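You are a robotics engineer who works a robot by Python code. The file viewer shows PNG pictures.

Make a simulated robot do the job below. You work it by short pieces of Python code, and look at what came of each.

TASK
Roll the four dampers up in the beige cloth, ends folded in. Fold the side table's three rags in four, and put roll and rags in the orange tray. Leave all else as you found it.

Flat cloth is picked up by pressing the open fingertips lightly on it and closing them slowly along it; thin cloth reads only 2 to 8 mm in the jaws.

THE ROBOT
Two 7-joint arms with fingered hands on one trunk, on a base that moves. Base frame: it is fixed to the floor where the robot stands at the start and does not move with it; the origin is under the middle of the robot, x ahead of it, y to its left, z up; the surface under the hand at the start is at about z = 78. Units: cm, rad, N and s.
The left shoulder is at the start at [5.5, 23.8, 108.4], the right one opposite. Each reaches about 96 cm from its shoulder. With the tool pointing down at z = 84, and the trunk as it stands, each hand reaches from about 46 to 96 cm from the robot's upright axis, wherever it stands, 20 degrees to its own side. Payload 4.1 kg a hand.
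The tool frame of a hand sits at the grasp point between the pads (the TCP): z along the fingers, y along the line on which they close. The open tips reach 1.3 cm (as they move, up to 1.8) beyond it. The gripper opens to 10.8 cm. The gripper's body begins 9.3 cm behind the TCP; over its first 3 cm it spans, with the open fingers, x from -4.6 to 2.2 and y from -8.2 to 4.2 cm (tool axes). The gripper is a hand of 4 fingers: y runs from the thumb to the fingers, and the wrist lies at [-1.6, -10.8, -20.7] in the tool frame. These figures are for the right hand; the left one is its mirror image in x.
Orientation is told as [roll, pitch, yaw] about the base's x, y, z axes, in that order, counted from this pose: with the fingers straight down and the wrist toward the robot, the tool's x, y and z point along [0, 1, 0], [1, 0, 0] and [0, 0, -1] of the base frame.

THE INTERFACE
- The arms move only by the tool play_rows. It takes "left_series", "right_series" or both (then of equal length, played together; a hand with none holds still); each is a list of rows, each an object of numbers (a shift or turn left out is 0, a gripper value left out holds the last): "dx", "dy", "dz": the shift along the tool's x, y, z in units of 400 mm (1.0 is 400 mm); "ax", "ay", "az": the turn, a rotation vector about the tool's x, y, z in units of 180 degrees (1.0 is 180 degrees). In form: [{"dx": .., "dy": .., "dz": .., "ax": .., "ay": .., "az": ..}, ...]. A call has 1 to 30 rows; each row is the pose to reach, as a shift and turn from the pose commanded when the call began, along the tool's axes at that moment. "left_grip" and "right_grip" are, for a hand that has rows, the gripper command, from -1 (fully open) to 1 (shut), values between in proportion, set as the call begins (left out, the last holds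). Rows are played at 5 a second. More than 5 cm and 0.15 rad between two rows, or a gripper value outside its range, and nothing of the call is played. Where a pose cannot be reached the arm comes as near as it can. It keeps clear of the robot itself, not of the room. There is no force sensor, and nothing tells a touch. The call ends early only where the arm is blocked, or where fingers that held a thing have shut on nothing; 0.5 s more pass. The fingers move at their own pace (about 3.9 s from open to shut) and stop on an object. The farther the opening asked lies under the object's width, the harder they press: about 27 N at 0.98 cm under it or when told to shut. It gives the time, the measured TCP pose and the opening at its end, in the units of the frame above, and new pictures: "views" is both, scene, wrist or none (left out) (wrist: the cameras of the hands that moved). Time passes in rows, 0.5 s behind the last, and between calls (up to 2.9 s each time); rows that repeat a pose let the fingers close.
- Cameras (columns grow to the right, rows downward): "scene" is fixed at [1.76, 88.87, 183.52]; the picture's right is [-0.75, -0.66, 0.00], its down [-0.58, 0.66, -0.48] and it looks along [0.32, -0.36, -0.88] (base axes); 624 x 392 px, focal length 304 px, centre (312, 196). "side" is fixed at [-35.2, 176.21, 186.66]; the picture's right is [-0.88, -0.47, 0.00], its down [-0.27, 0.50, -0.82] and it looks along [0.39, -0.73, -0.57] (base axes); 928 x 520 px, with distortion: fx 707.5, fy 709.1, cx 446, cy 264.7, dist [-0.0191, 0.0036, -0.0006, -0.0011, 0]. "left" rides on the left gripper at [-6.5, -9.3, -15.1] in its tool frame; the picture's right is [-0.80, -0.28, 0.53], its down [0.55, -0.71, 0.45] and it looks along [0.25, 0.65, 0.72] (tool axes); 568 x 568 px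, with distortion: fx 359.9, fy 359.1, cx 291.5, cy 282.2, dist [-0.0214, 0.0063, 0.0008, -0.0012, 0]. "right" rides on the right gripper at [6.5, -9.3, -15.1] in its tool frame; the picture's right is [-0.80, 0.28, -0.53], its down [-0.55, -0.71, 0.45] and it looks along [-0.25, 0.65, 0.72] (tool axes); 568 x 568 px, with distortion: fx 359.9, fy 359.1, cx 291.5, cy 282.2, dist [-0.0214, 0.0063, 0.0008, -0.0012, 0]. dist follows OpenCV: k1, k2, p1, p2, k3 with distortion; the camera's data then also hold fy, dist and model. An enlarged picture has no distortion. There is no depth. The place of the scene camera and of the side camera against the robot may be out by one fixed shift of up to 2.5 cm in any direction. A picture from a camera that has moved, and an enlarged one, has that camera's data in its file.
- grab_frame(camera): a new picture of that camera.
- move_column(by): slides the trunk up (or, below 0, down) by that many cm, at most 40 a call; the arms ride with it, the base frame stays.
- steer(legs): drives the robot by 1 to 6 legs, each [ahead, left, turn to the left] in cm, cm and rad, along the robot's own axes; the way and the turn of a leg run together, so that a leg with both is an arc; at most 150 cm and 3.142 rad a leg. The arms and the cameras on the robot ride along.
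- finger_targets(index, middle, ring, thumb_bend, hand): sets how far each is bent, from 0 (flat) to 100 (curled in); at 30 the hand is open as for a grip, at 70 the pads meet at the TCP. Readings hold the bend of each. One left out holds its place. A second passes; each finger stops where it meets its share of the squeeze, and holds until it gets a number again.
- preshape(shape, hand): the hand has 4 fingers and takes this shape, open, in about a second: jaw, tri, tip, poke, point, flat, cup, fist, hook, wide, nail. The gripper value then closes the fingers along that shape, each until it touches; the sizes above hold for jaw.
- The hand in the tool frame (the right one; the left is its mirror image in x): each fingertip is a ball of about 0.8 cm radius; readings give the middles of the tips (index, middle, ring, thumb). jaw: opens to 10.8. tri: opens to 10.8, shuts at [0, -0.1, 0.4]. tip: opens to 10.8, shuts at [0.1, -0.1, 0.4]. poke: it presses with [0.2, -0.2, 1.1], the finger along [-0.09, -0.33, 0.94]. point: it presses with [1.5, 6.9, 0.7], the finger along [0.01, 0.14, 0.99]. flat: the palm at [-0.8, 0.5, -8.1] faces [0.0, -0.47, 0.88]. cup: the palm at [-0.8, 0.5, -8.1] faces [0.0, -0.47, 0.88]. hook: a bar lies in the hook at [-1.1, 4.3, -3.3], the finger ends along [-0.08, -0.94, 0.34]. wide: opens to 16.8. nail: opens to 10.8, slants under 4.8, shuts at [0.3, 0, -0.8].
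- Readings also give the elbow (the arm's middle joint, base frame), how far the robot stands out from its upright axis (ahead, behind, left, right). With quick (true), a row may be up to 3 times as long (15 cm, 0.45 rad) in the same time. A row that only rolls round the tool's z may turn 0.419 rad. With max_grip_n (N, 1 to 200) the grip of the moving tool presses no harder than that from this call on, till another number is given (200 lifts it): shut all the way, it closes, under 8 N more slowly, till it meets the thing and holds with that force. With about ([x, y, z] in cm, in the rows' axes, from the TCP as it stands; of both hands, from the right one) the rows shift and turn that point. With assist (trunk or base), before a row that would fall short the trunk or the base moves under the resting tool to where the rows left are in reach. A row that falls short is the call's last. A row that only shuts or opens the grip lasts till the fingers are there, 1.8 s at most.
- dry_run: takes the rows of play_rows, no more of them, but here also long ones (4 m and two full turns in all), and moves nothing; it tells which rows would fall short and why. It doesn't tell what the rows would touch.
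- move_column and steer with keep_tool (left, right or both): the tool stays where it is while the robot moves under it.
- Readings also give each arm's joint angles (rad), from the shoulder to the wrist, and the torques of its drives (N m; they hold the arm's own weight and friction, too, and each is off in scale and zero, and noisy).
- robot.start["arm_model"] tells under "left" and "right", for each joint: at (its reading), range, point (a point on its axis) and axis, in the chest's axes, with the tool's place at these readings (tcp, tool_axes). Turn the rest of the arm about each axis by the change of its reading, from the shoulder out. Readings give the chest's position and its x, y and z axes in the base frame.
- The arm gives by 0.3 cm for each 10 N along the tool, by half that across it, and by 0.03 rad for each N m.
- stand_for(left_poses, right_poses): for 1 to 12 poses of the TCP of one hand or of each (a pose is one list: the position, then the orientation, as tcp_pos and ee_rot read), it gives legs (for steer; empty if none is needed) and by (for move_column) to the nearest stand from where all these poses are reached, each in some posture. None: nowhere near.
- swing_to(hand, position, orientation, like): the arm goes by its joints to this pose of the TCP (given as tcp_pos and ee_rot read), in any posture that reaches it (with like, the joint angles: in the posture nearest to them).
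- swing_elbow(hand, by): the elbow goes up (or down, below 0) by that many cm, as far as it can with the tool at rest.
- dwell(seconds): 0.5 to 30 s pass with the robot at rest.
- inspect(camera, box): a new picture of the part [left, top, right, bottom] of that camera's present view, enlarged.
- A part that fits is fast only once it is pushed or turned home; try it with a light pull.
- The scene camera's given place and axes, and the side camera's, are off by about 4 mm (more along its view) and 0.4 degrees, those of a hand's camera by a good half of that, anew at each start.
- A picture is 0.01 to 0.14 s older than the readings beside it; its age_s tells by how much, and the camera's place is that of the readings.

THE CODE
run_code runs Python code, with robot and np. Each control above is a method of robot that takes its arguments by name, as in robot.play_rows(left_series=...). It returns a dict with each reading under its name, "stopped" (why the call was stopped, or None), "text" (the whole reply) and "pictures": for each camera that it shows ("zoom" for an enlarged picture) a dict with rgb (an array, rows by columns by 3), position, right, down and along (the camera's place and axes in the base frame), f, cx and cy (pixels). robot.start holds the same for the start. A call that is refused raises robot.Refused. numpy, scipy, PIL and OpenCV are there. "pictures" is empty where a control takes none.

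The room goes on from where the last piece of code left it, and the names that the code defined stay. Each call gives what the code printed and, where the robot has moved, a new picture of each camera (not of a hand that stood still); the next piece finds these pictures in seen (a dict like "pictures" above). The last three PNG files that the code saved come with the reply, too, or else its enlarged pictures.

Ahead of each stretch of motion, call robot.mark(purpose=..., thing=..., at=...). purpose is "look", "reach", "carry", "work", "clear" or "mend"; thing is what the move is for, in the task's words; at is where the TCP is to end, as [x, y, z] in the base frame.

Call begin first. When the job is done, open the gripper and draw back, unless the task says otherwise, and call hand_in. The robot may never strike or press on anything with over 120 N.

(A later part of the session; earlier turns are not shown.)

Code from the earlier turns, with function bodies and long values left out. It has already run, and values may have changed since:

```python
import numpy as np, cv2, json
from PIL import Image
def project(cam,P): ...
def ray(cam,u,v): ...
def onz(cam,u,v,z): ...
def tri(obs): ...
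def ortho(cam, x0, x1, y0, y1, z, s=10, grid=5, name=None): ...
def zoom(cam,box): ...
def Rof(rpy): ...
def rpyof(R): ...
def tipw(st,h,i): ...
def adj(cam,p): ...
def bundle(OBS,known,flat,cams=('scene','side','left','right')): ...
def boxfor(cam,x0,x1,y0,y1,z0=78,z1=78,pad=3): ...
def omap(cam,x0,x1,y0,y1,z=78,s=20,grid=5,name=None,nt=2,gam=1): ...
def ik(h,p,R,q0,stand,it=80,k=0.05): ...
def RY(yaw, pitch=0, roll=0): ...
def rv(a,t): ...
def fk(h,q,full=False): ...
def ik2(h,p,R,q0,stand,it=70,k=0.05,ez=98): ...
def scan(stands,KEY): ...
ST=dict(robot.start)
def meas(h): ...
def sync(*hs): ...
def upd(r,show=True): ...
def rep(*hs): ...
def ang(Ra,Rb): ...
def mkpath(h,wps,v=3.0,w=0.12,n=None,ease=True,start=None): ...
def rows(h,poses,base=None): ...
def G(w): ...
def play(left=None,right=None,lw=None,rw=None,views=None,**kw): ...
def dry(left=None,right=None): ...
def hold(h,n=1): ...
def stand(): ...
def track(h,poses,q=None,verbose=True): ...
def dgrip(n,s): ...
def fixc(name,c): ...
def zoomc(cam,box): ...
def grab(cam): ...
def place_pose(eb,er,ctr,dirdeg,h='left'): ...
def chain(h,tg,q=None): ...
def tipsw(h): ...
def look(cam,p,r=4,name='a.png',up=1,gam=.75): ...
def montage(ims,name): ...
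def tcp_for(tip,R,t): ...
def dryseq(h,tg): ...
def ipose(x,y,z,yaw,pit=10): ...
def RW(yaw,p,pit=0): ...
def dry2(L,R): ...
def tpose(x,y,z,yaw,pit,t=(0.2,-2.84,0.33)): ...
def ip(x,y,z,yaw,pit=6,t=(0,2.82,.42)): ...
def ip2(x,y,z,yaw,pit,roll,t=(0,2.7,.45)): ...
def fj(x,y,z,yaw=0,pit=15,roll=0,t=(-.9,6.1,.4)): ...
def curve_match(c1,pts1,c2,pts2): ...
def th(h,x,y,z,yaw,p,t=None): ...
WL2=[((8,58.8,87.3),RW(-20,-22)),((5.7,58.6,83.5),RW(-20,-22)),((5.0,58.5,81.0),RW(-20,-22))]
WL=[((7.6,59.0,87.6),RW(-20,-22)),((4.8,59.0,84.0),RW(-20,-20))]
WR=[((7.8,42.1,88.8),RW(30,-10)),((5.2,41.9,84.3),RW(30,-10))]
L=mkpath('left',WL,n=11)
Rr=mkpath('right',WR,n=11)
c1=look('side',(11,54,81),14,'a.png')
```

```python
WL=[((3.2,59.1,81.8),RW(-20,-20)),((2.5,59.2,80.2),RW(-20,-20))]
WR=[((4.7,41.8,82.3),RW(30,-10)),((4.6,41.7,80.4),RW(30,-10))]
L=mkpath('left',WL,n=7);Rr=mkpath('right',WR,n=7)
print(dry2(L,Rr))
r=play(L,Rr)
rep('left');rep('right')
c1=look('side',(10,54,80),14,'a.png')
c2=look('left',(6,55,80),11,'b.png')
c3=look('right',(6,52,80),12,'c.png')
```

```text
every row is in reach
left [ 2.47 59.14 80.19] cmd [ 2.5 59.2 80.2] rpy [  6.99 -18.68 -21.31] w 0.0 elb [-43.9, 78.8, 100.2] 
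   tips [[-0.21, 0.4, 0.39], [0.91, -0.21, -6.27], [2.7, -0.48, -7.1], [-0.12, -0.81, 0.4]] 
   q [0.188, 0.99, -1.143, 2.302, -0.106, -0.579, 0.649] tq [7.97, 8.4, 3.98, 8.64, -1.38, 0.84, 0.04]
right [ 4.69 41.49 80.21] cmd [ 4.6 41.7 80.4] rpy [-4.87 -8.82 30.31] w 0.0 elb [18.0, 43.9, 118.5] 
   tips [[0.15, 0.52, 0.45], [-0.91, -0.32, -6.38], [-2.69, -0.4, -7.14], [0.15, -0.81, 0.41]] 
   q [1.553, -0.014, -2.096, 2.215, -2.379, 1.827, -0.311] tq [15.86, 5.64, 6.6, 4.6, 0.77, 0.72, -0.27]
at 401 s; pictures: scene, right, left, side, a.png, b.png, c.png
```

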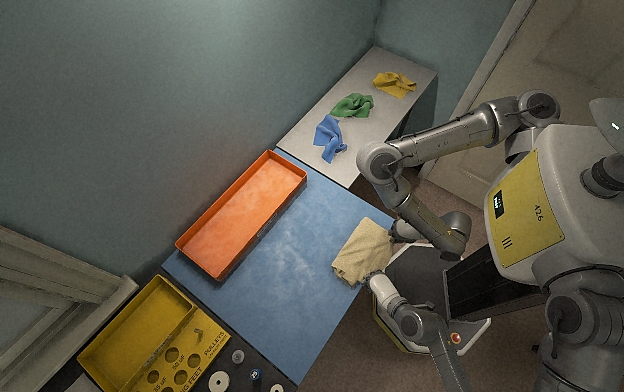

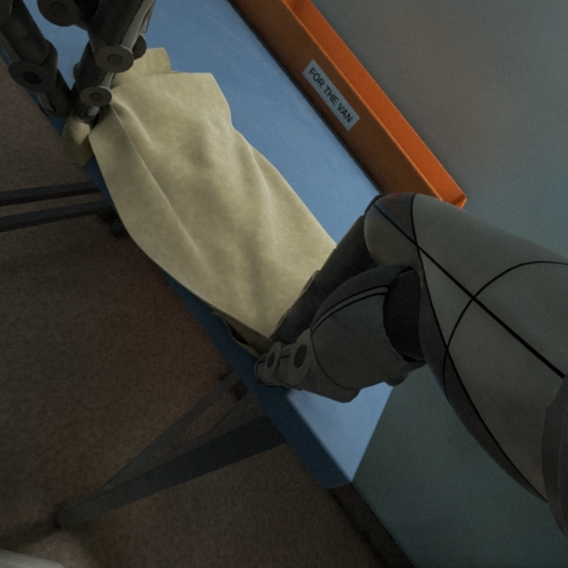

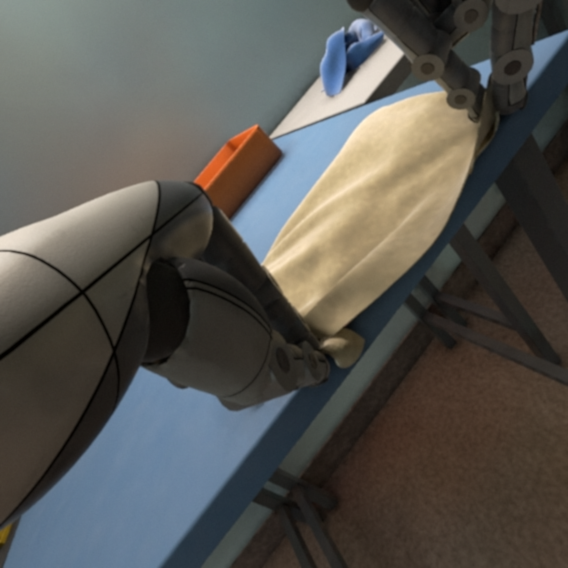

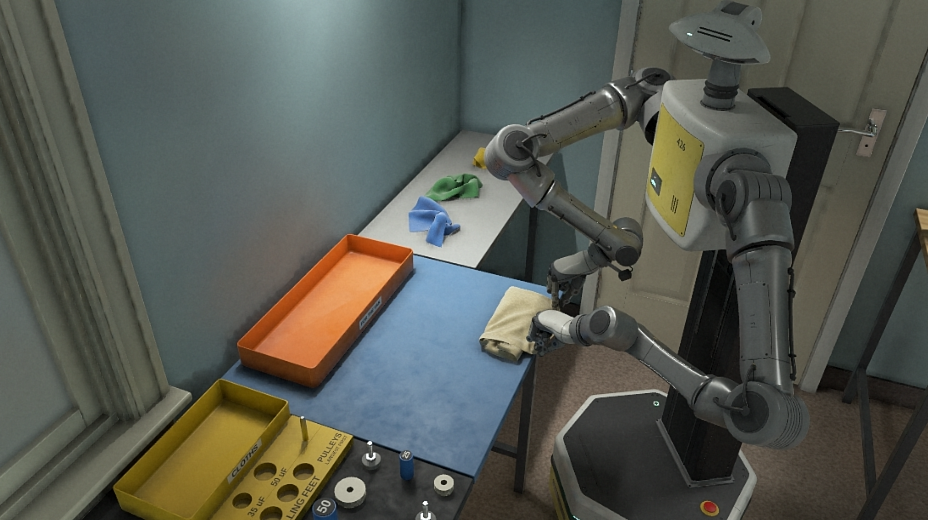

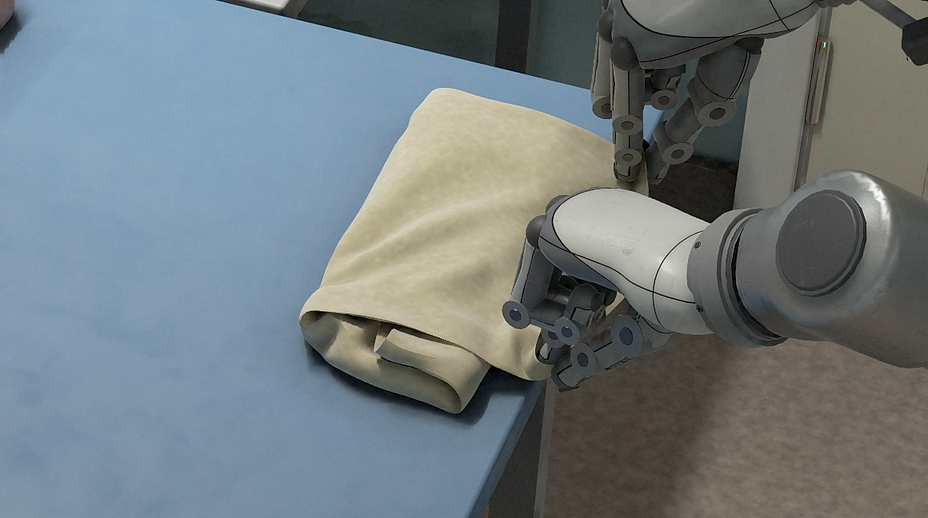

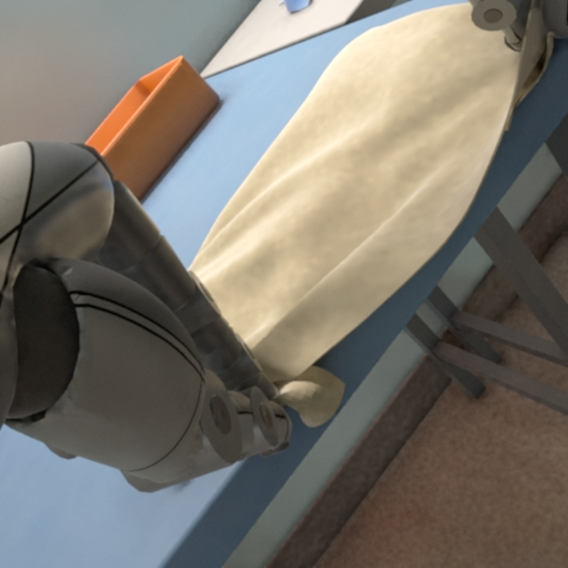

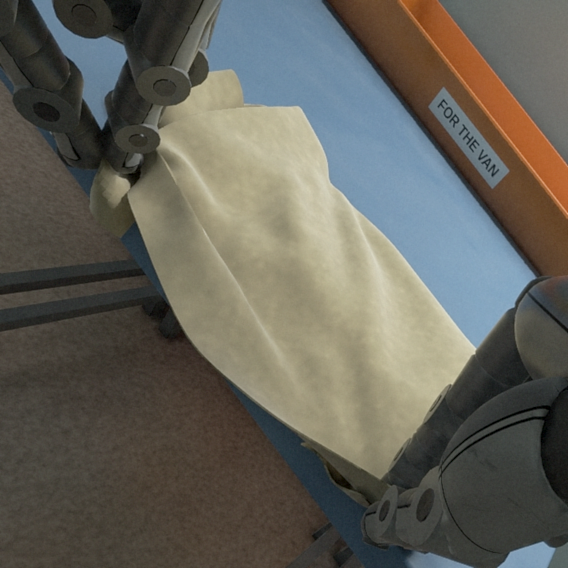

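```python
robot.mark(purpose='clear',thing='tail of the beige cloth',at=[6,60,90])
L=mkpath('left',[((1.2,59.5,80.2),RW(-20,-20))],n=6,ease=False);Rr=mkpath('right',[((3.3,41.0,80.4),RW(30,-10))],n=6,ease=False)
L2=mkpath('left',[((1.0,59.8,83.5),RW(-20,-18)),((6,60.5,90),RW(-17,-8)),((10.5,60.5,91),RY(-15,0,-6))],start=L[-1],n=12)
R2=mkpath('right',[((3.2,40.8,83.7),RW(29,-8)),((8,41,90),RW(18,-3)),((12.5,42,91),RY(8,0,6))],start=Rr[-1],n=12)
print(dry2(L+L2,Rr+R2))
print(RY(-15,0,-6)@np.array([-6.5,-9.3,-15.1])+[10.5,60.5,91], RY(8,0,6)@np.array([6.5,-9.3,-15.1])+[12.5,42,91])
print(RY(0,0,-6)[:,2],RY(0,0,6)[:,2])
```

```text
right hand would fall short: row 9, 10, 11, 12, 13, 14, 15 (row 9: the arm would meet the robot's body; short by 1.1 cm and 0.017 rad; another posture of the arm reaches the last pose; with assist the robot looks for a place from which the rows are in reach)
[  0.25  58.19 106.7 ] [  2.61  45.54 106.7 ]
[ 0.   -0.1  -0.99] [ 0.    0.1  -0.99]
at 401 s; pictures: scene, side
```

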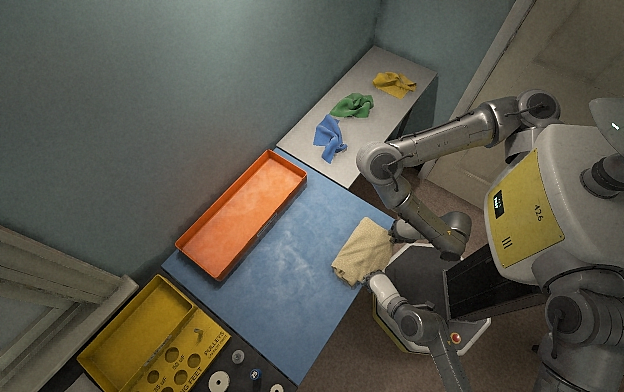

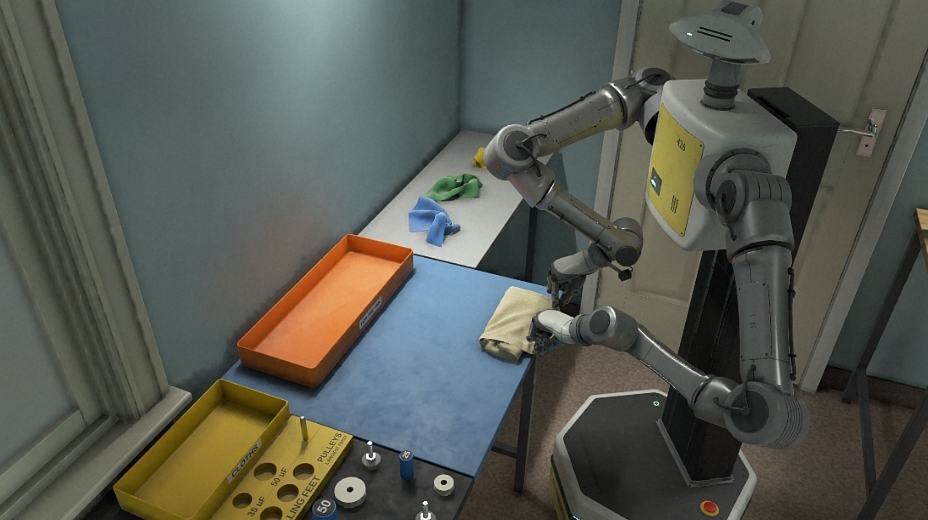

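```python
L=mkpath('left',[((1.2,59.5,80.2),RW(-20,-20))],n=5,ease=False);Rr=mkpath('right',[((3.4,41.0,80.4),RW(30,-5))],n=5,ease=False)
for yw in (20,8,2):
  L2=mkpath('left',[((1.0,59.8,83.5),RW(-20,-16)),((6,60.5,88),RW(-17,-6)),((10.8,59.5,88),RY(-13,0,-6)),((11,58.5,79.2),RY(-13,0,-6))],start=L[-1],n=20)
  R2=mkpath('right',[((3.4,40.8,83.7),RW(30,3)),((8,41.5,88),RW(24,3)),((12.5,43,88),RY(yw,0,6)),((12.5,44,79.2),RY(yw,0,6))],start=Rr[-1],n=20)
  print(yw,dry2(L+L2,Rr+R2))
print(robot.start['text'][:1500])
```

```text
20 every row is in reach
8 every row is in reach
2 every row is in reach
t: 0.0
left_tcp_pos: [18.83, 63.71, 88.46]
left_ee_rot: [0.0, 0.0, -0.002]
left_width: 10.75
left_shape: jaw
left_bend: [30.0, 30.0, 30.0, 30.0]
left_fingertips: [[-0.96, 6.07, 0.39], [0.98, 6.1, 0.38], [2.77, 6.15, -0.02], [0.72, -6.09, 0.23]]
left_joint angles: [-0.744, 0.75, 1.29, 2.302, 1.546, -1.593, -0.183]
left_joint torques: [-5.76, 11.79, 5.28, 2.48, -0.72, 0.88, 0.0]
left_elbow: [-16.3, 49.7, 90.2]
right_tcp_pos: [53.29, 9.84, 101.72]
right_ee_rot: [-0.003, -0.002, 0.005]
right_width: 10.8
right_shape: jaw
right_bend: [30.0, 30.0, 30.0, 30.0]
right_fingertips: [[0.89, 6.15, 0.37], [-1.05, 6.21, 0.4], [-2.83, 6.16, 0.0], [-0.7, -6.05, 0.16]]
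right_joint angles: [1.82, 0.515, -1.168, 1.709, -1.908, 1.674, -1.607]
right_joint torques: [22.05, 8.85, 11.36, -1.06, 0.03, -0.16, -0.23]
right_elbow: [45.6, -25.1, 122.1]
trunk travel left (down, up): [-58.5, 35.5]
robot x, y, heading: [0.4, -0.01, -0.003]
stands out: [62.0, 29.0, 70.0, 32.0]
chest position: [0.21, 0.24, 107.79]
chest axes: [[1.0, 0.0, -0.002], [0.0, 1.0, -0.0022], [0.002, 0.0022, 1.0]]
at 401 s; pictures: scene, side
```

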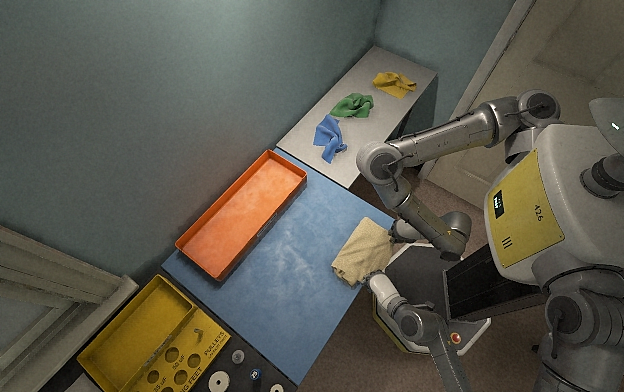

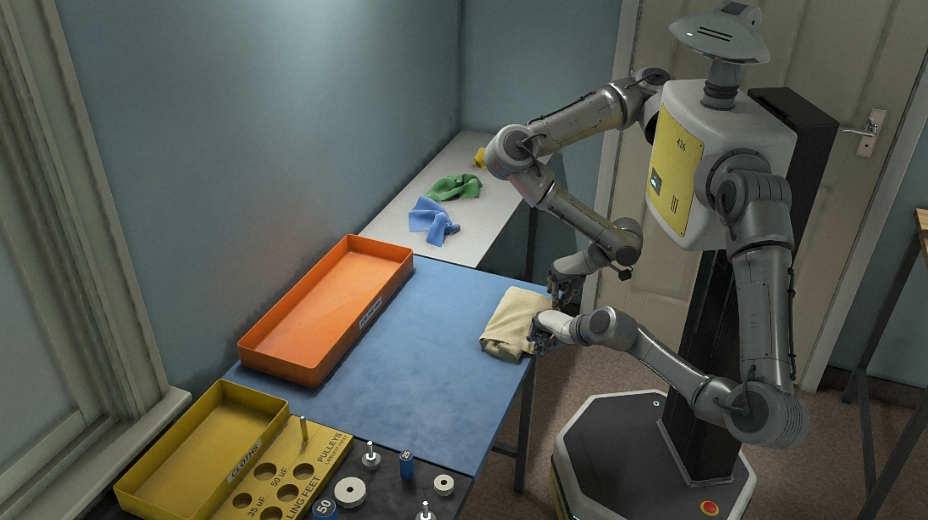

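```python
L2=mkpath('left',[((1.0,59.8,83.5),RW(-20,-16)),((6,60.5,88.5),RW(-17,-6)),((10.8,60,89.5),RY(-14,0,-6))],start=L[-1],n=12)
R2=mkpath('right',[((3.4,40.8,83.7),RW(30,3)),((8,41.5,88.5),RW(22,3)),((12.5,42.5,89.5),RY(5,0,6))],start=Rr[-1],n=12)
r=play(L+[L[-1]]+L2,Rr+[Rr[-1]]+R2,lw=3.2,rw=3.2)
rep('left');rep('right')
c1=look('side',(10,53,80),14,'a.png')
c2=look('left',(10,55,79),12,'b.png')
c3=look('right',(10,47,79),12,'c.png')
```

```text
left [10.82 59.92 89.46] cmd [10.8 60.  89.5] rpy [ -6.19  -0.11 -14.21] w 3.42 elb [-26.7, 86.0, 109.3] 
   tips [[-0.03, 2.4, 0.41], [0.98, -0.4, -5.07], [2.66, -0.65, -6.02], [0.17, -2.35, 0.27]] 
   q [0.813, 0.955, -1.201, 2.353, 0.71, -1.007, 0.782] tq [16.02, 6.21, 6.32, 4.86, -1.79, 0.93, 0.0]
right [12.52 42.26 89.27] cmd [12.5 42.5 89.5] rpy [ 5.79 -0.11  4.93] w 3.25 elb [28.3, 33.8, 129.6] 
   tips [[-0.01, 2.43, 0.42], [-1.08, -0.38, -5.12], [-2.77, -0.76, -5.99], [-0.21, -2.49, 0.19]] 
   q [1.702, 0.443, -1.904, 2.328, -2.18, 1.614, -0.229] tq [18.54, 7.36, 7.62, 2.92, 0.65, 0.59, -0.3]
at 405 s; pictures: scene, right, left, side, a.png, b.png, c.png
```

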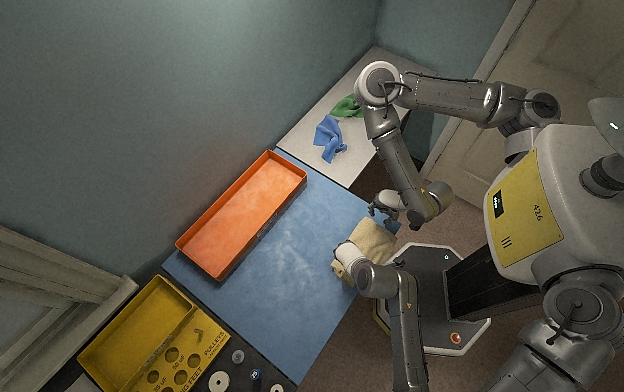

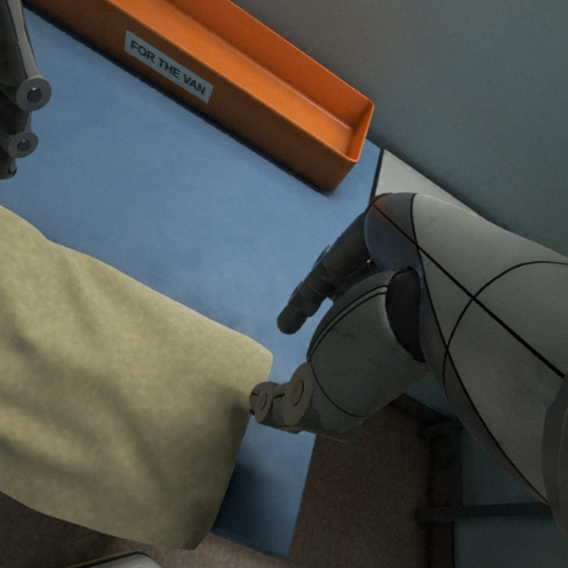

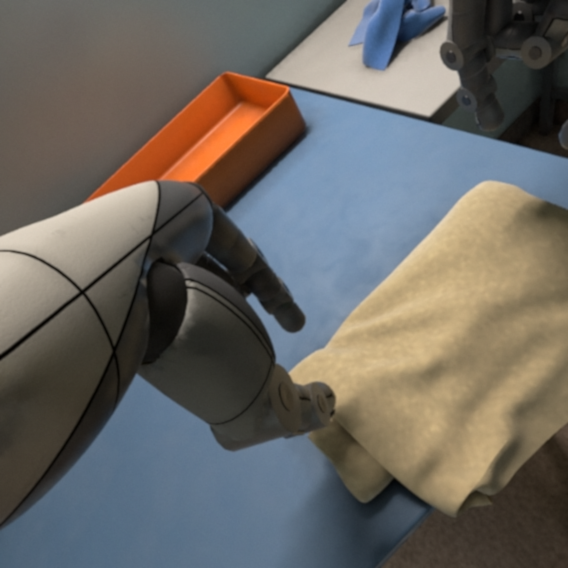

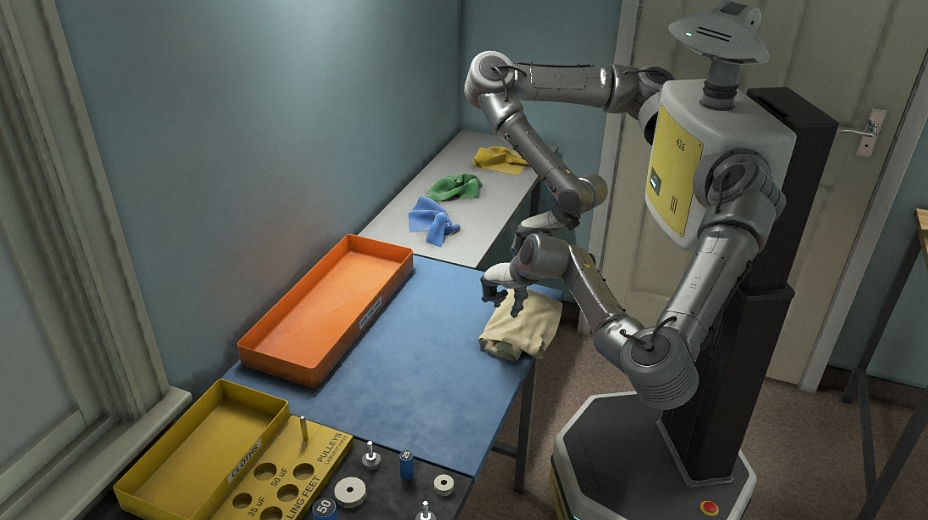

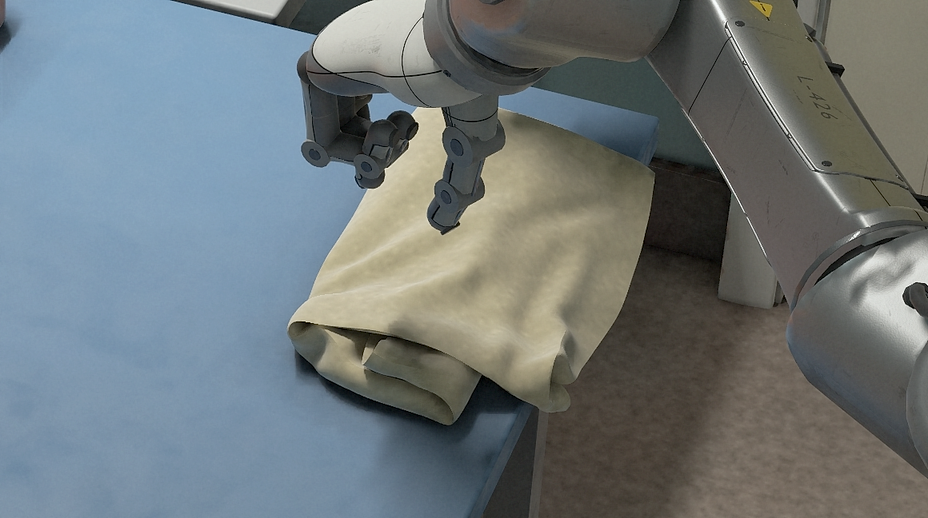

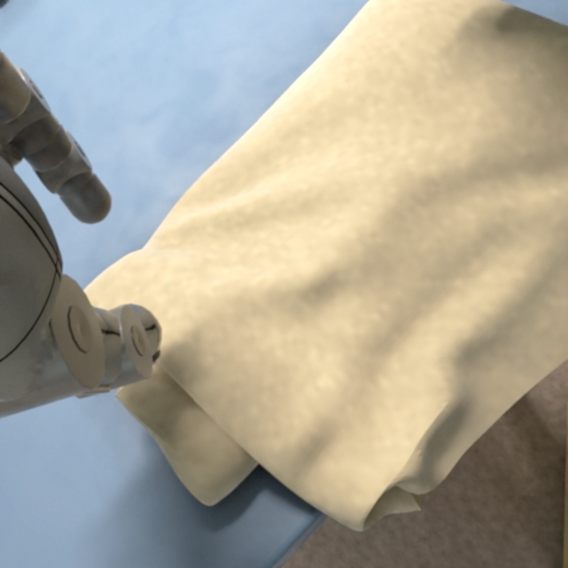

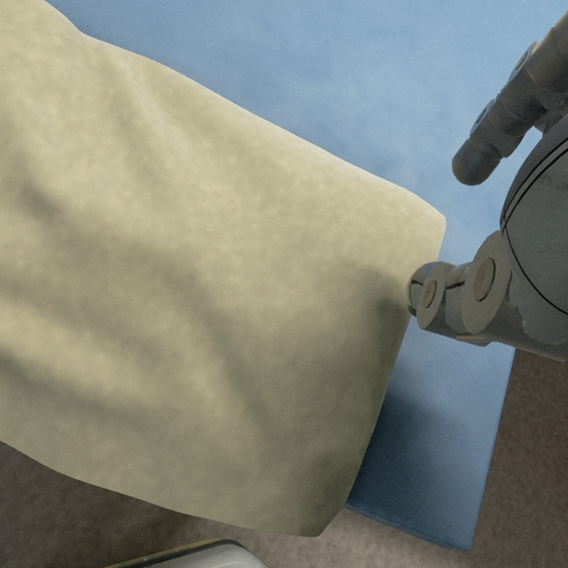

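```python
cl=grab('left');cr=grab('right')
a=ortho(cl,-2,22,36,68,79.2,s=22,grid=2);b=ortho(cr,-2,22,36,68,79.2,s=22,grid=2)
s_=omap('side',-2,22,36,68,z=79.2,s=22,grid=2);sc=omap('scene',-2,22,36,68,z=79.2,s=22,grid=2)
im=Image.new('RGB',(a.width*2,a.height*2))
for i,x in enumerate((a,b,s_,sc)): im.paste(x,((i%2)*a.width,(i//2)*a.height))
im.save('a.png')
print(cl['position'],cr['position'])
```

```text
[  0.73  57.55 104.93] [  2.85  46.19 105.09]
at 405 s; pictures: a.png
```

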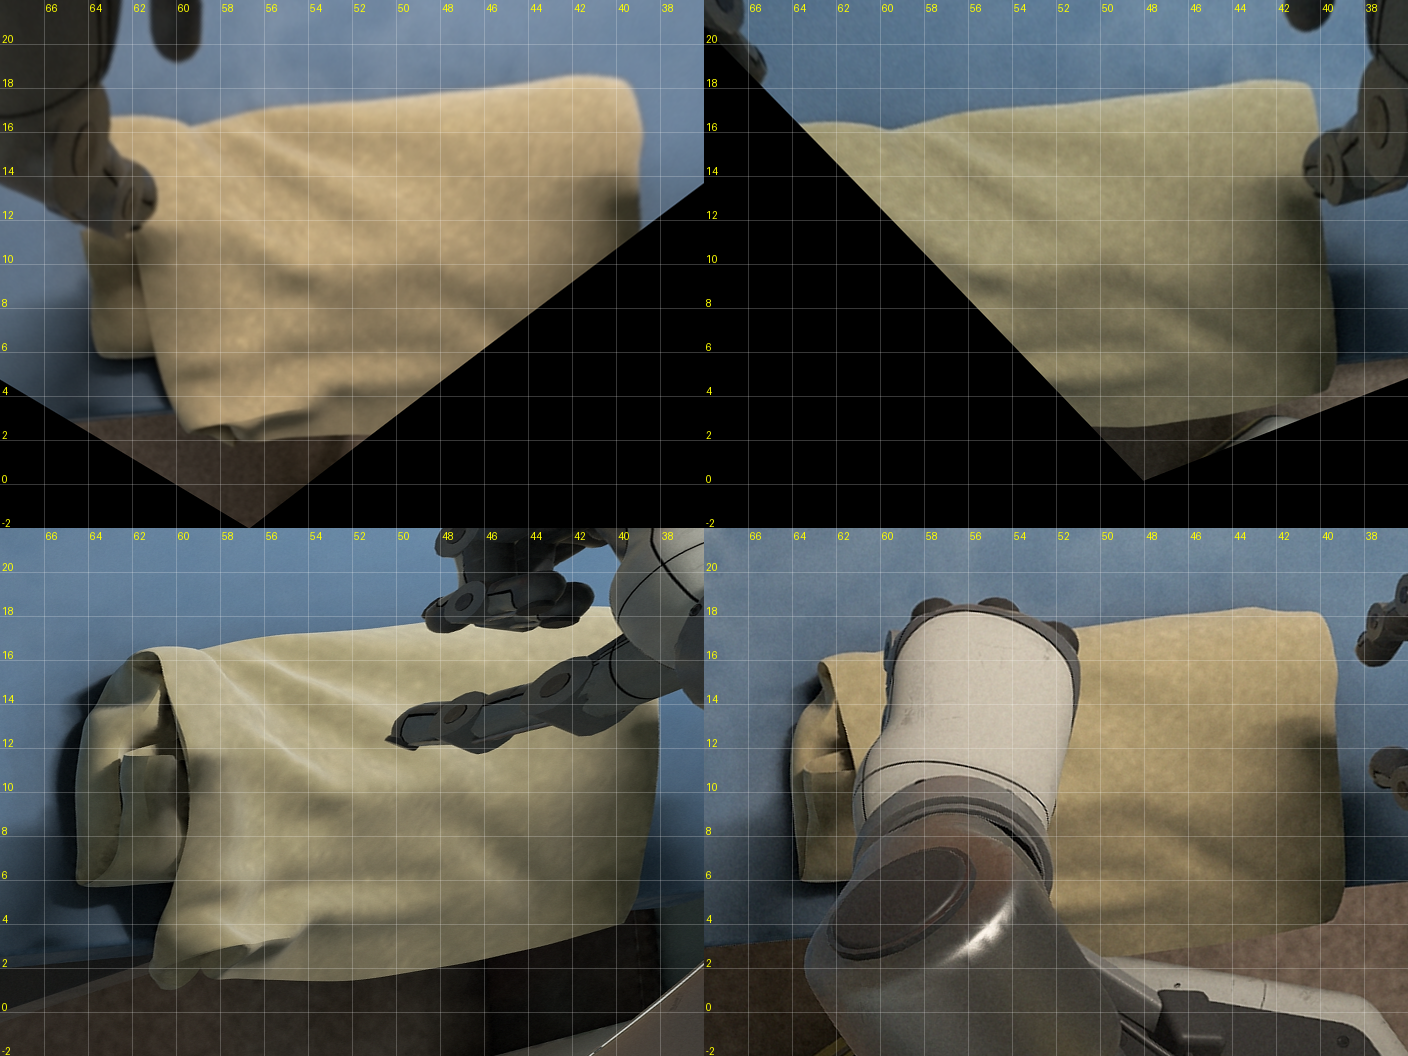

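```python
robot.mark(purpose='reach',thing='roll of dampers in the beige cloth',at=[11.7,57.3,79.4])
r=upd(robot.preshape(shape='wide',hand='left'))
r=upd(robot.preshape(shape='wide',hand='right'))
rep('left');rep('right')
def Gw(w): return float(np.clip(1-2*w/16.8,-1,1))
RL=RY(-2,0,-6);RR=RY(14,0,6)
L=mkpath('left',[((11.6,57.2,84),RL)],n=8);Rr=mkpath('right',[((13.2,44.6,84),RR)],n=8)
print(dry2(L,Rr))
print(RL@np.array([-6.5,-9.3,-15.1])+L[-1][0], RR@np.array([6.5,-9.3,-15.1])+Rr[-1][0])
```

```text
left [10.83 59.93 89.44] cmd [10.8 60.  89.5] rpy [ -6.07  -0.11 -14.21] w 16.75 elb [-26.7, 86.0, 109.3] 
   tips [[-0.9, 9.1, -1.95], [1.06, 9.12, -1.85], [2.77, 9.21, -2.34], [1.01, -8.99, -1.57]] 
   q [0.813, 0.955, -1.201, 2.353, 0.709, -1.007, 0.782] tq [16.13, 6.28, 6.76, 4.96, -1.74, 1.03, 0.02]
right [12.56 42.24 89.32] cmd [12.5 42.5 89.5] rpy [5.79 0.   4.93] w 15.22 elb [28.3, 33.8, 129.7] 
   tips [[0.79, 8.8, -1.74], [-1.05, 8.51, -1.6], [-2.79, 8.69, -1.86], [-1.01, -7.98, -0.65]] 
   q [1.702, 0.443, -1.904, 2.328, -2.18, 1.613, -0.23] tq [19.12, 6.37, 7.21, 3.35, 0.6, 0.77, -0.24]
every row is in reach
[ 2.14 52.64 99.7 ] [ 2.99 47.09 99.7 ]
at 407 s; pictures: scene, right, left, side
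```

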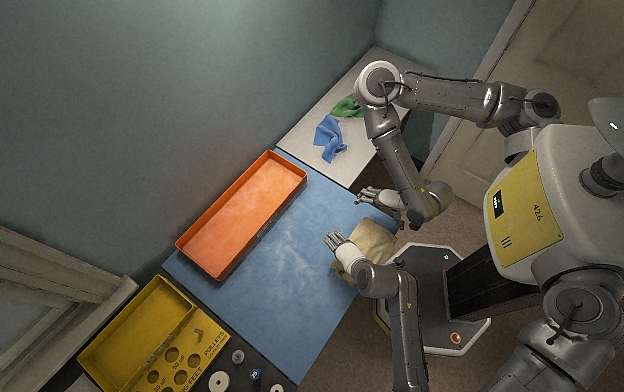

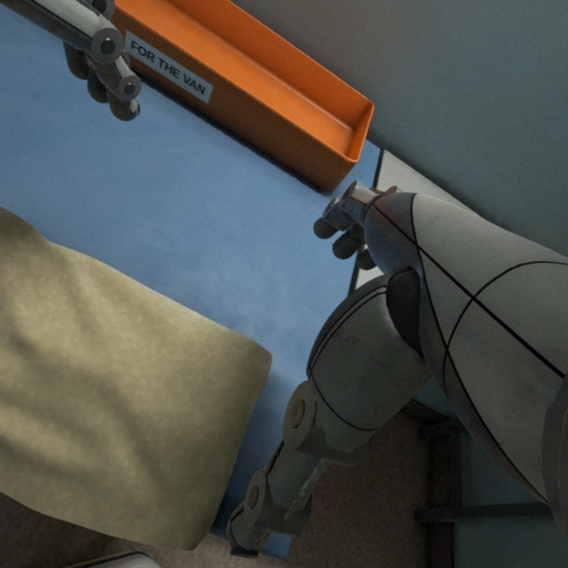

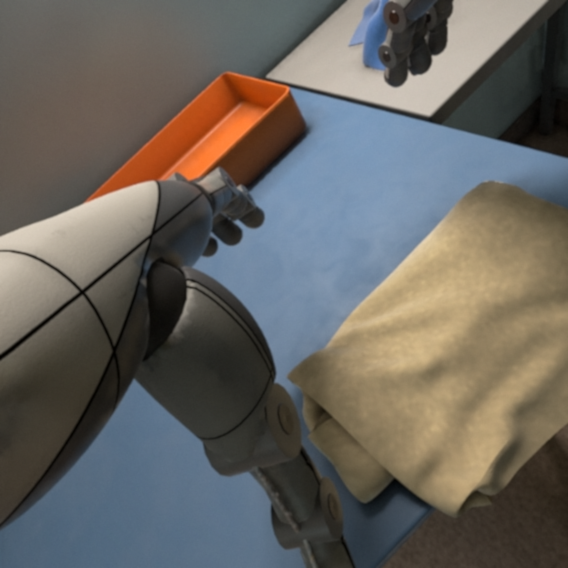

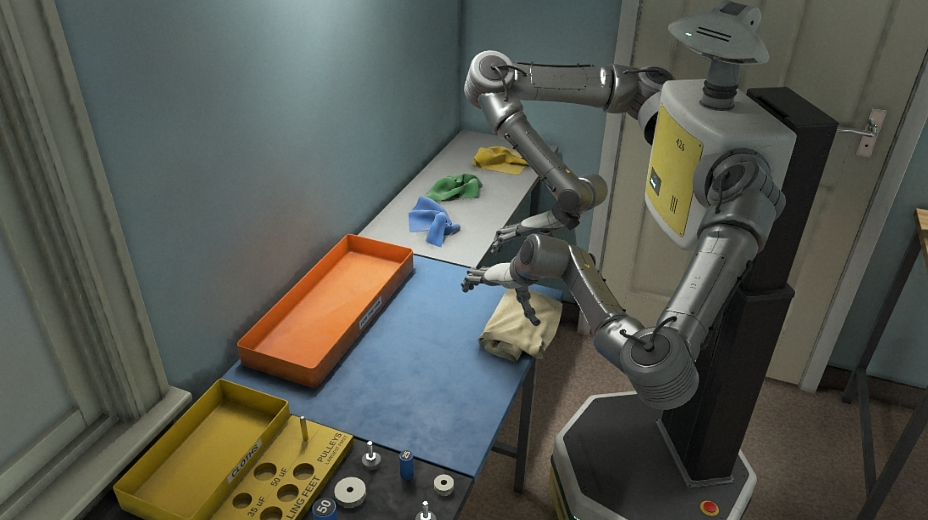

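```python
RL=RY(-4,0,-10);RR=RY(16,0,10)
L=mkpath('left',[((11.7,58.4,82.3),RL)],n=9);Rr=mkpath('right',[((13.2,44.6,82.3),RR)],n=9)
print(dry2(L,Rr))
print(RL@np.array([-6.5,-9.3,-15.1])+L[-1][0], RR@np.array([6.5,-9.3,-15.1])+Rr[-1][0])
r=play(L,Rr,left_grip=Gw(12.5),right_grip=Gw(12.5))
rep('left');rep('right')
for h in('left','right'): print(h,[tipw(ST,h,i) for i in range(4)])
c1=look('side',(10,53,80),14,'a.png')
c2=look('left',(11,57,79),10,'b.png')
c3=look('right',(12,46,79),10,'c.png')
```

```text
every row is in reach
[ 2.16 55.28 98.3 ] [ 3.22 45.67 98.3 ]
left [11.67 58.38 82.23] cmd [11.7 58.4 82.3] rpy [-9.8   0.11 -4.01] w 12.45 elb [-27.6, 82.4, 102.1] 
   tips [[-0.91, 7.02, -0.11], [0.97, 6.98, 0.03], [2.72, 7.15, -0.47], [0.8, -6.89, -0.28]] 
   q [0.639, 0.822, -1.21, 2.227, 0.482, -1.014, 0.92] tq [14.99, 5.98, 6.5, 6.77, -1.76, 0.79, -0.1]
right [13.26 44.43 82.07] cmd [13.2 44.6 82.3] rpy [10.03 -0.29 15.93] w 12.45 elb [28.6, 33.81, 124.7] 
   tips [[0.8, 7.04, -0.15], [-1.02, 7.04, -0.11], [-2.67, 7.02, -0.47], [-0.73, -6.95, -0.3]] 
   q [1.592, 0.403, -2.046, 2.251, -2.506, 1.504, -0.291] tq [19.61, 6.99, 7.24, 4.37, 0.4, 0.71, -0.24]
left [array([18.61, 57.01, 82.48]), array([18.7 , 58.84, 82.02]), array([19.  , 60.63, 82.22]), array([ 4.86, 59.7 , 82.38])]
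right [array([19.82, 47.09, 82.39]), array([20.31, 45.38, 82.04]), array([20.75, 43.75, 82.1 ]), array([ 6.79, 41.78, 82.2 ])]
at 410 s; pictures: scene, right, left, side, a.png, b.png, c.png
```

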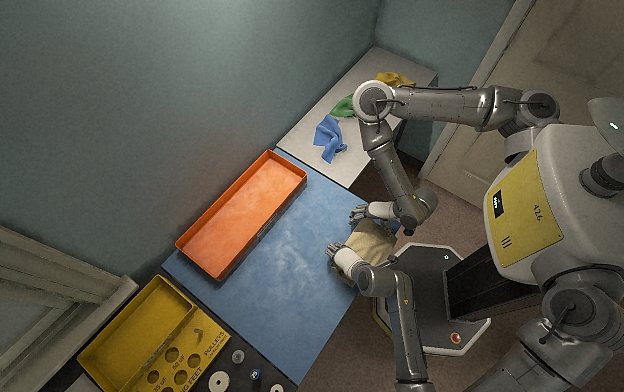

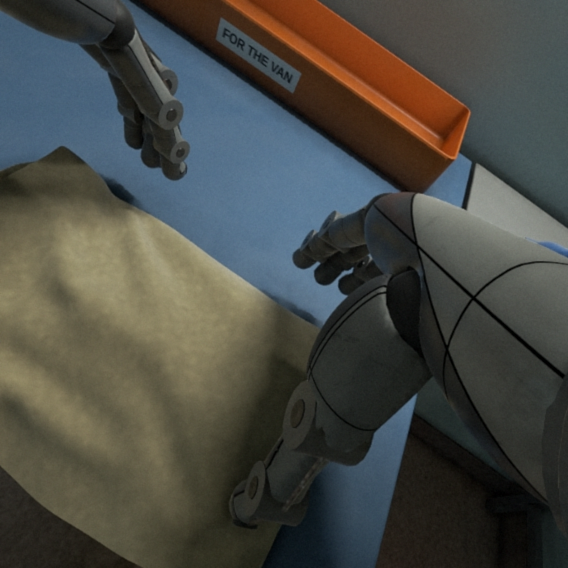

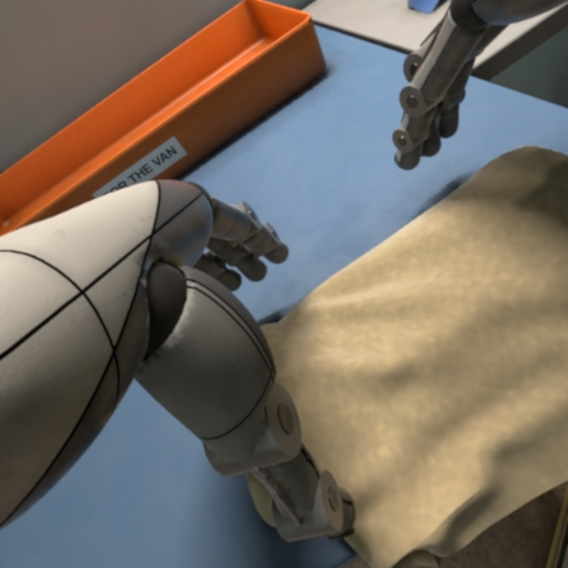

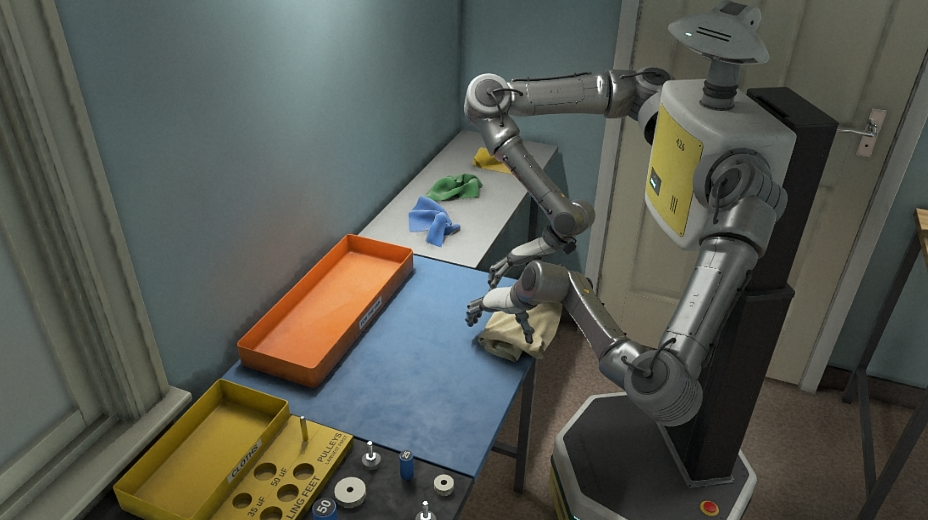

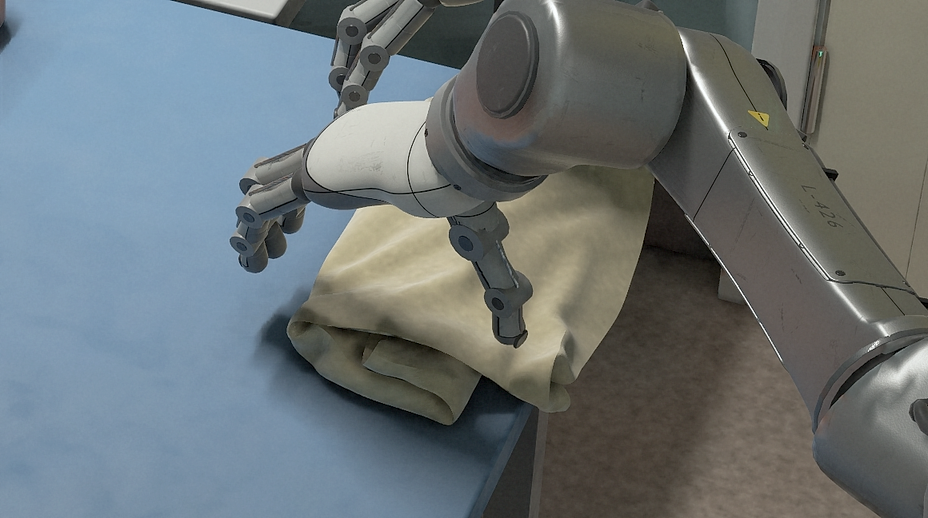

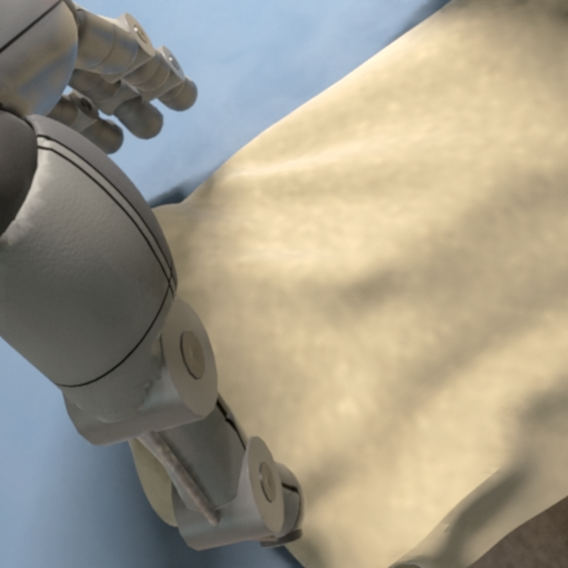

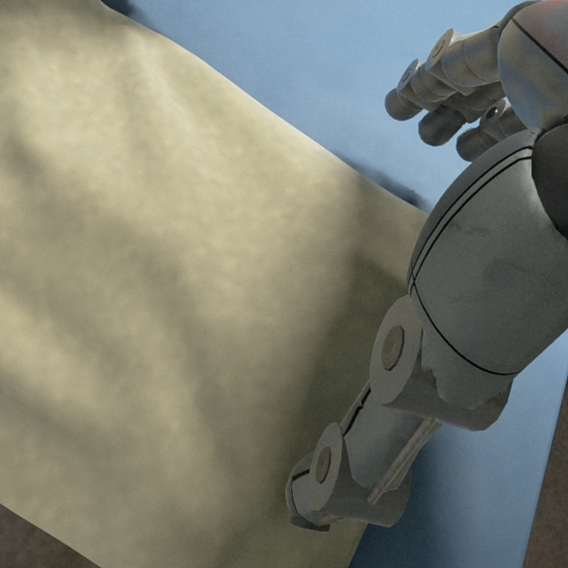

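```python
L=mkpath('left',[((11.7,57.8,79.6),RL)],n=5);Rr=mkpath('right',[((13.2,45.4,79.75),RR)],n=5)
r=play(L,Rr)
L=mkpath('left',[((11.8,57.8,79.7),RL)],n=6);Rr=mkpath('right',[((13.25,45.4,79.85),RR)],n=6)
r=play(L,Rr,left_grip=Gw(7.6),right_grip=Gw(7.6),max_grip_n=10)
rep('left');rep('right')
for h in('left','right'): print(h,[tipw(ST,h,i) for i in range(4)])
c1=look('side',(10,53,80),14,'a.png')
c2=look('left',(11,55,79),11,'b.png')
c3=look('right',(12,48,79),11,'c.png')
```

```text
left [11.78 57.76 79.6 ] cmd [11.8 57.8 79.7] rpy [-9.8   0.11 -4.01] w 6.08 elb [-27.9, 81.2, 100.4] 
   tips [[-0.99, 3.77, 0.48], [1.05, 3.61, 0.29], [2.74, 3.26, 0.04], [0.33, -3.92, 0.31]] 
   q [0.6, 0.785, -1.227, 2.173, 0.433, -0.984, 0.906] tq [14.74, 5.81, 5.72, 6.78, -1.72, 0.75, 0.06]
right [13.34 45.19 79.6 ] cmd [13.25 45.4  79.85] rpy [10.03 -0.29 15.81] w 6.4 elb [28.3, 34.2, 122.6] 
   tips [[0.86, 3.89, 0.42], [-0.99, 3.54, 0.46], [-2.77, 3.95, -0.05], [-0.41, -4.16, 0.34]] 
   q [1.548, 0.375, -2.065, 2.185, -2.539, 1.487, -0.302] tq [19.84, 6.38, 7.39, 3.99, 0.32, 0.52, -0.28]
left [array([15.47, 56.44, 79.29]), array([15.45, 58.49, 79.13]), array([15.22, 60.22, 79.09]), array([ 7.89, 58.31, 79.25])]
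right [array([16.83, 47.14, 79.36]), array([16.99, 45.29, 78.99]), array([17.89, 43.63, 79.19]), array([ 9.43, 43.73, 79.17])]
at 414 s; pictures: scene, right, left, side, a.png, b.png, c.png
```

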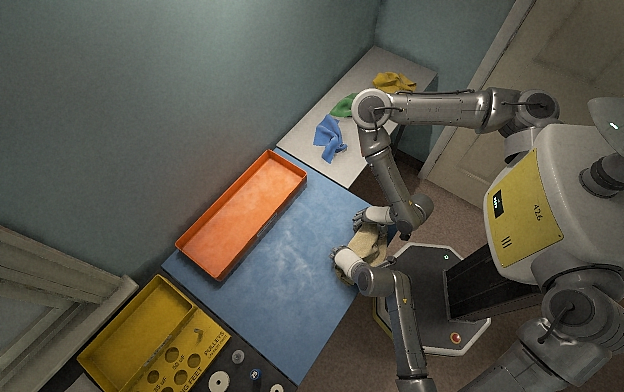

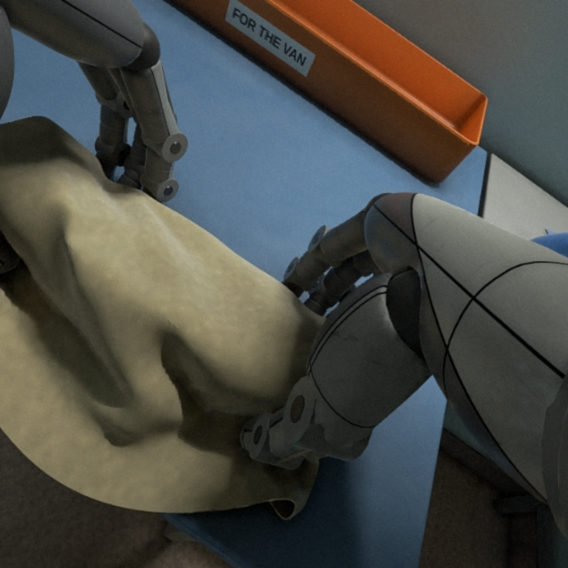

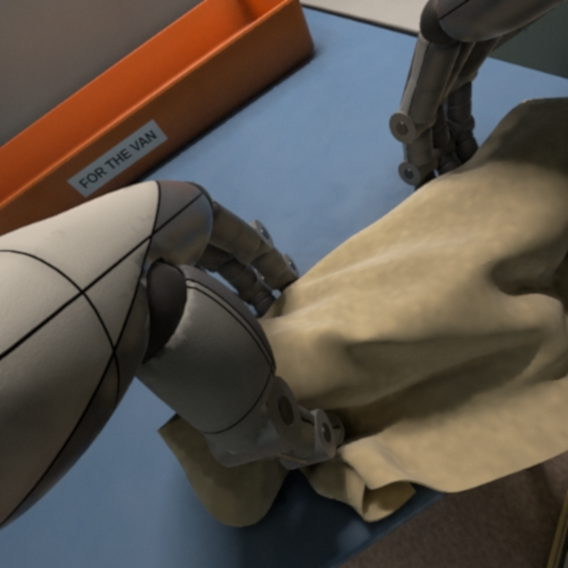

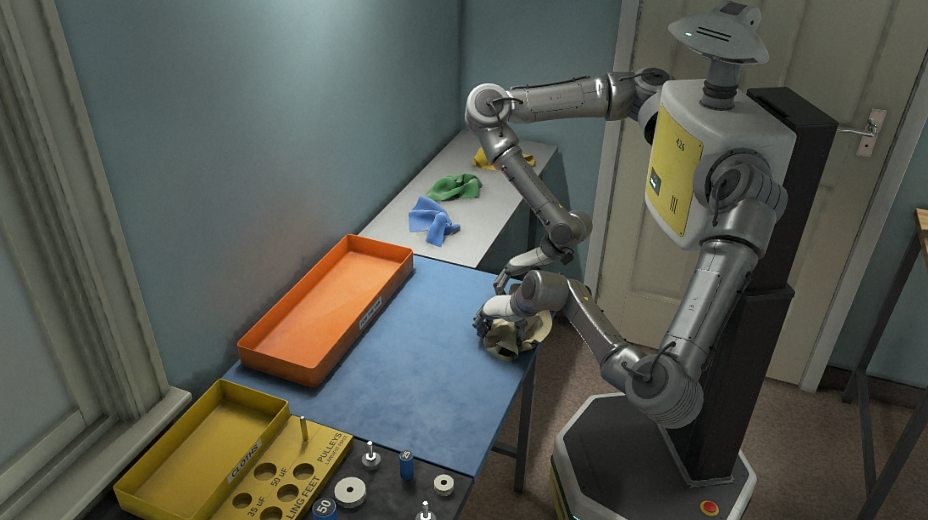

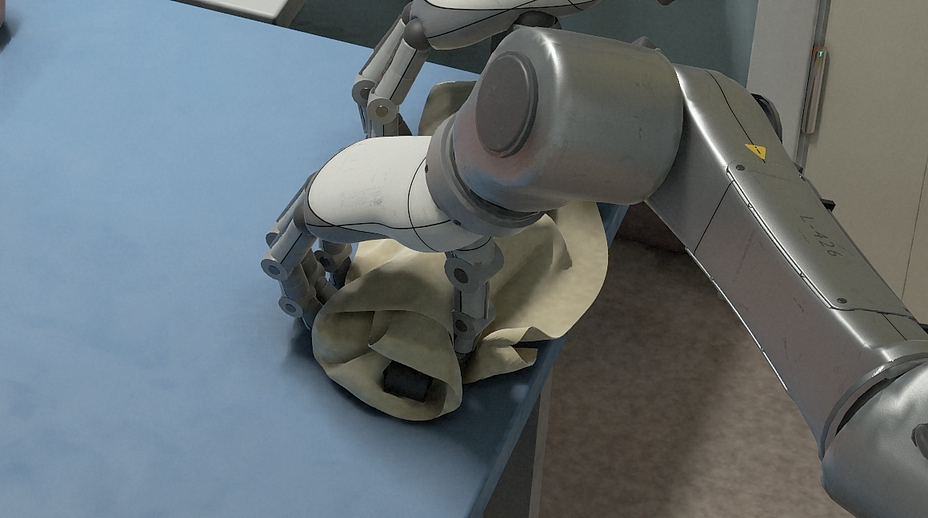

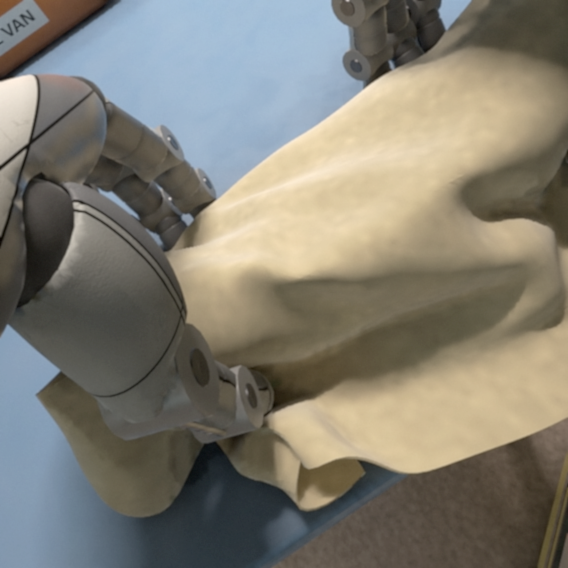

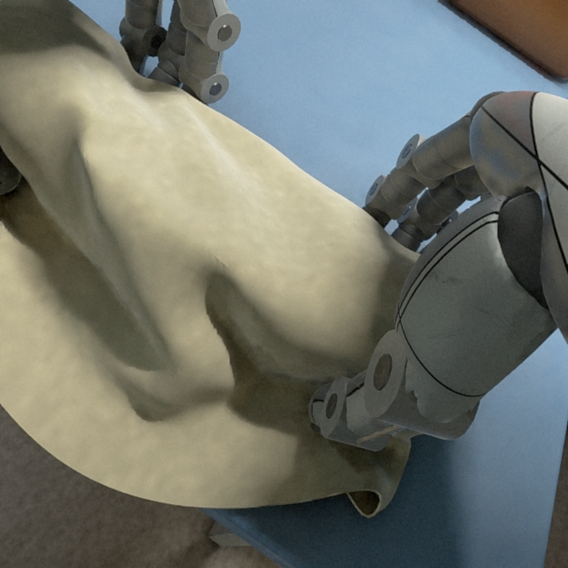

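```python
c1=look('side',(11,61,79.5),5.5,'a.png',gam=.6)
c3=look('scene',(11,58,80),10,'c.png',up=2,gam=.6)
print(ST['text'][:1200])
```

```text
t: 413.9
left_tcp_pos: [11.78, 57.76, 79.6]
left_ee_rot: [-0.171, 0.002, -0.07]
left_width: 6.08
left_shape: wide
left_bend: [47.0, 49.0, 52.0, 47.0]
left_fingertips: [[-0.99, 3.77, 0.48], [1.05, 3.61, 0.29], [2.74, 3.26, 0.04], [0.33, -3.92, 0.31]]
left_joint angles: [0.6, 0.785, -1.227, 2.173, 0.433, -0.984, 0.906]
left_joint torques: [14.74, 5.81, 5.72, 6.78, -1.72, 0.75, 0.06]
left_elbow: [-27.9, 81.2, 100.4]
right_tcp_pos: [13.34, 45.19, 79.6]
right_ee_rot: [0.175, -0.005, 0.276]
right_width: 6.4
right_shape: wide
right_bend: [47.0, 49.0, 46.0, 45.0]
right_fingertips: [[0.86, 3.89, 0.42], [-0.99, 3.54, 0.46], [-2.77, 3.95, -0.05], [-0.41, -4.16, 0.34]]
right_joint angles: [1.548, 0.375, -2.065, 2.185, -2.539, 1.487, -0.302]
right_joint torques: [19.84, 6.38, 7.39, 3.99, 0.32, 0.52, -0.28]
right_elbow: [28.3, 34.2, 122.6]
left joints allow a turn about the tool's z of: [0.698, -0.873]
right joints allow a turn about the tool's z of: [4.712, -0.349]
trunk travel left (down, up): [-73.4, 20.6]
robot x, y, heading: [-24.31, 26.37, 0.616]
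stands out: [56.0, 29.0, 54.0, 32.0]
chest position: [-24.08, 26.62, 122.74]
chest axes: [[0.815, 0.5794, -0.0037], [-0.5794, 0.815, -0.0007], [0
at 418 s; pictures: a.png, c.png
```

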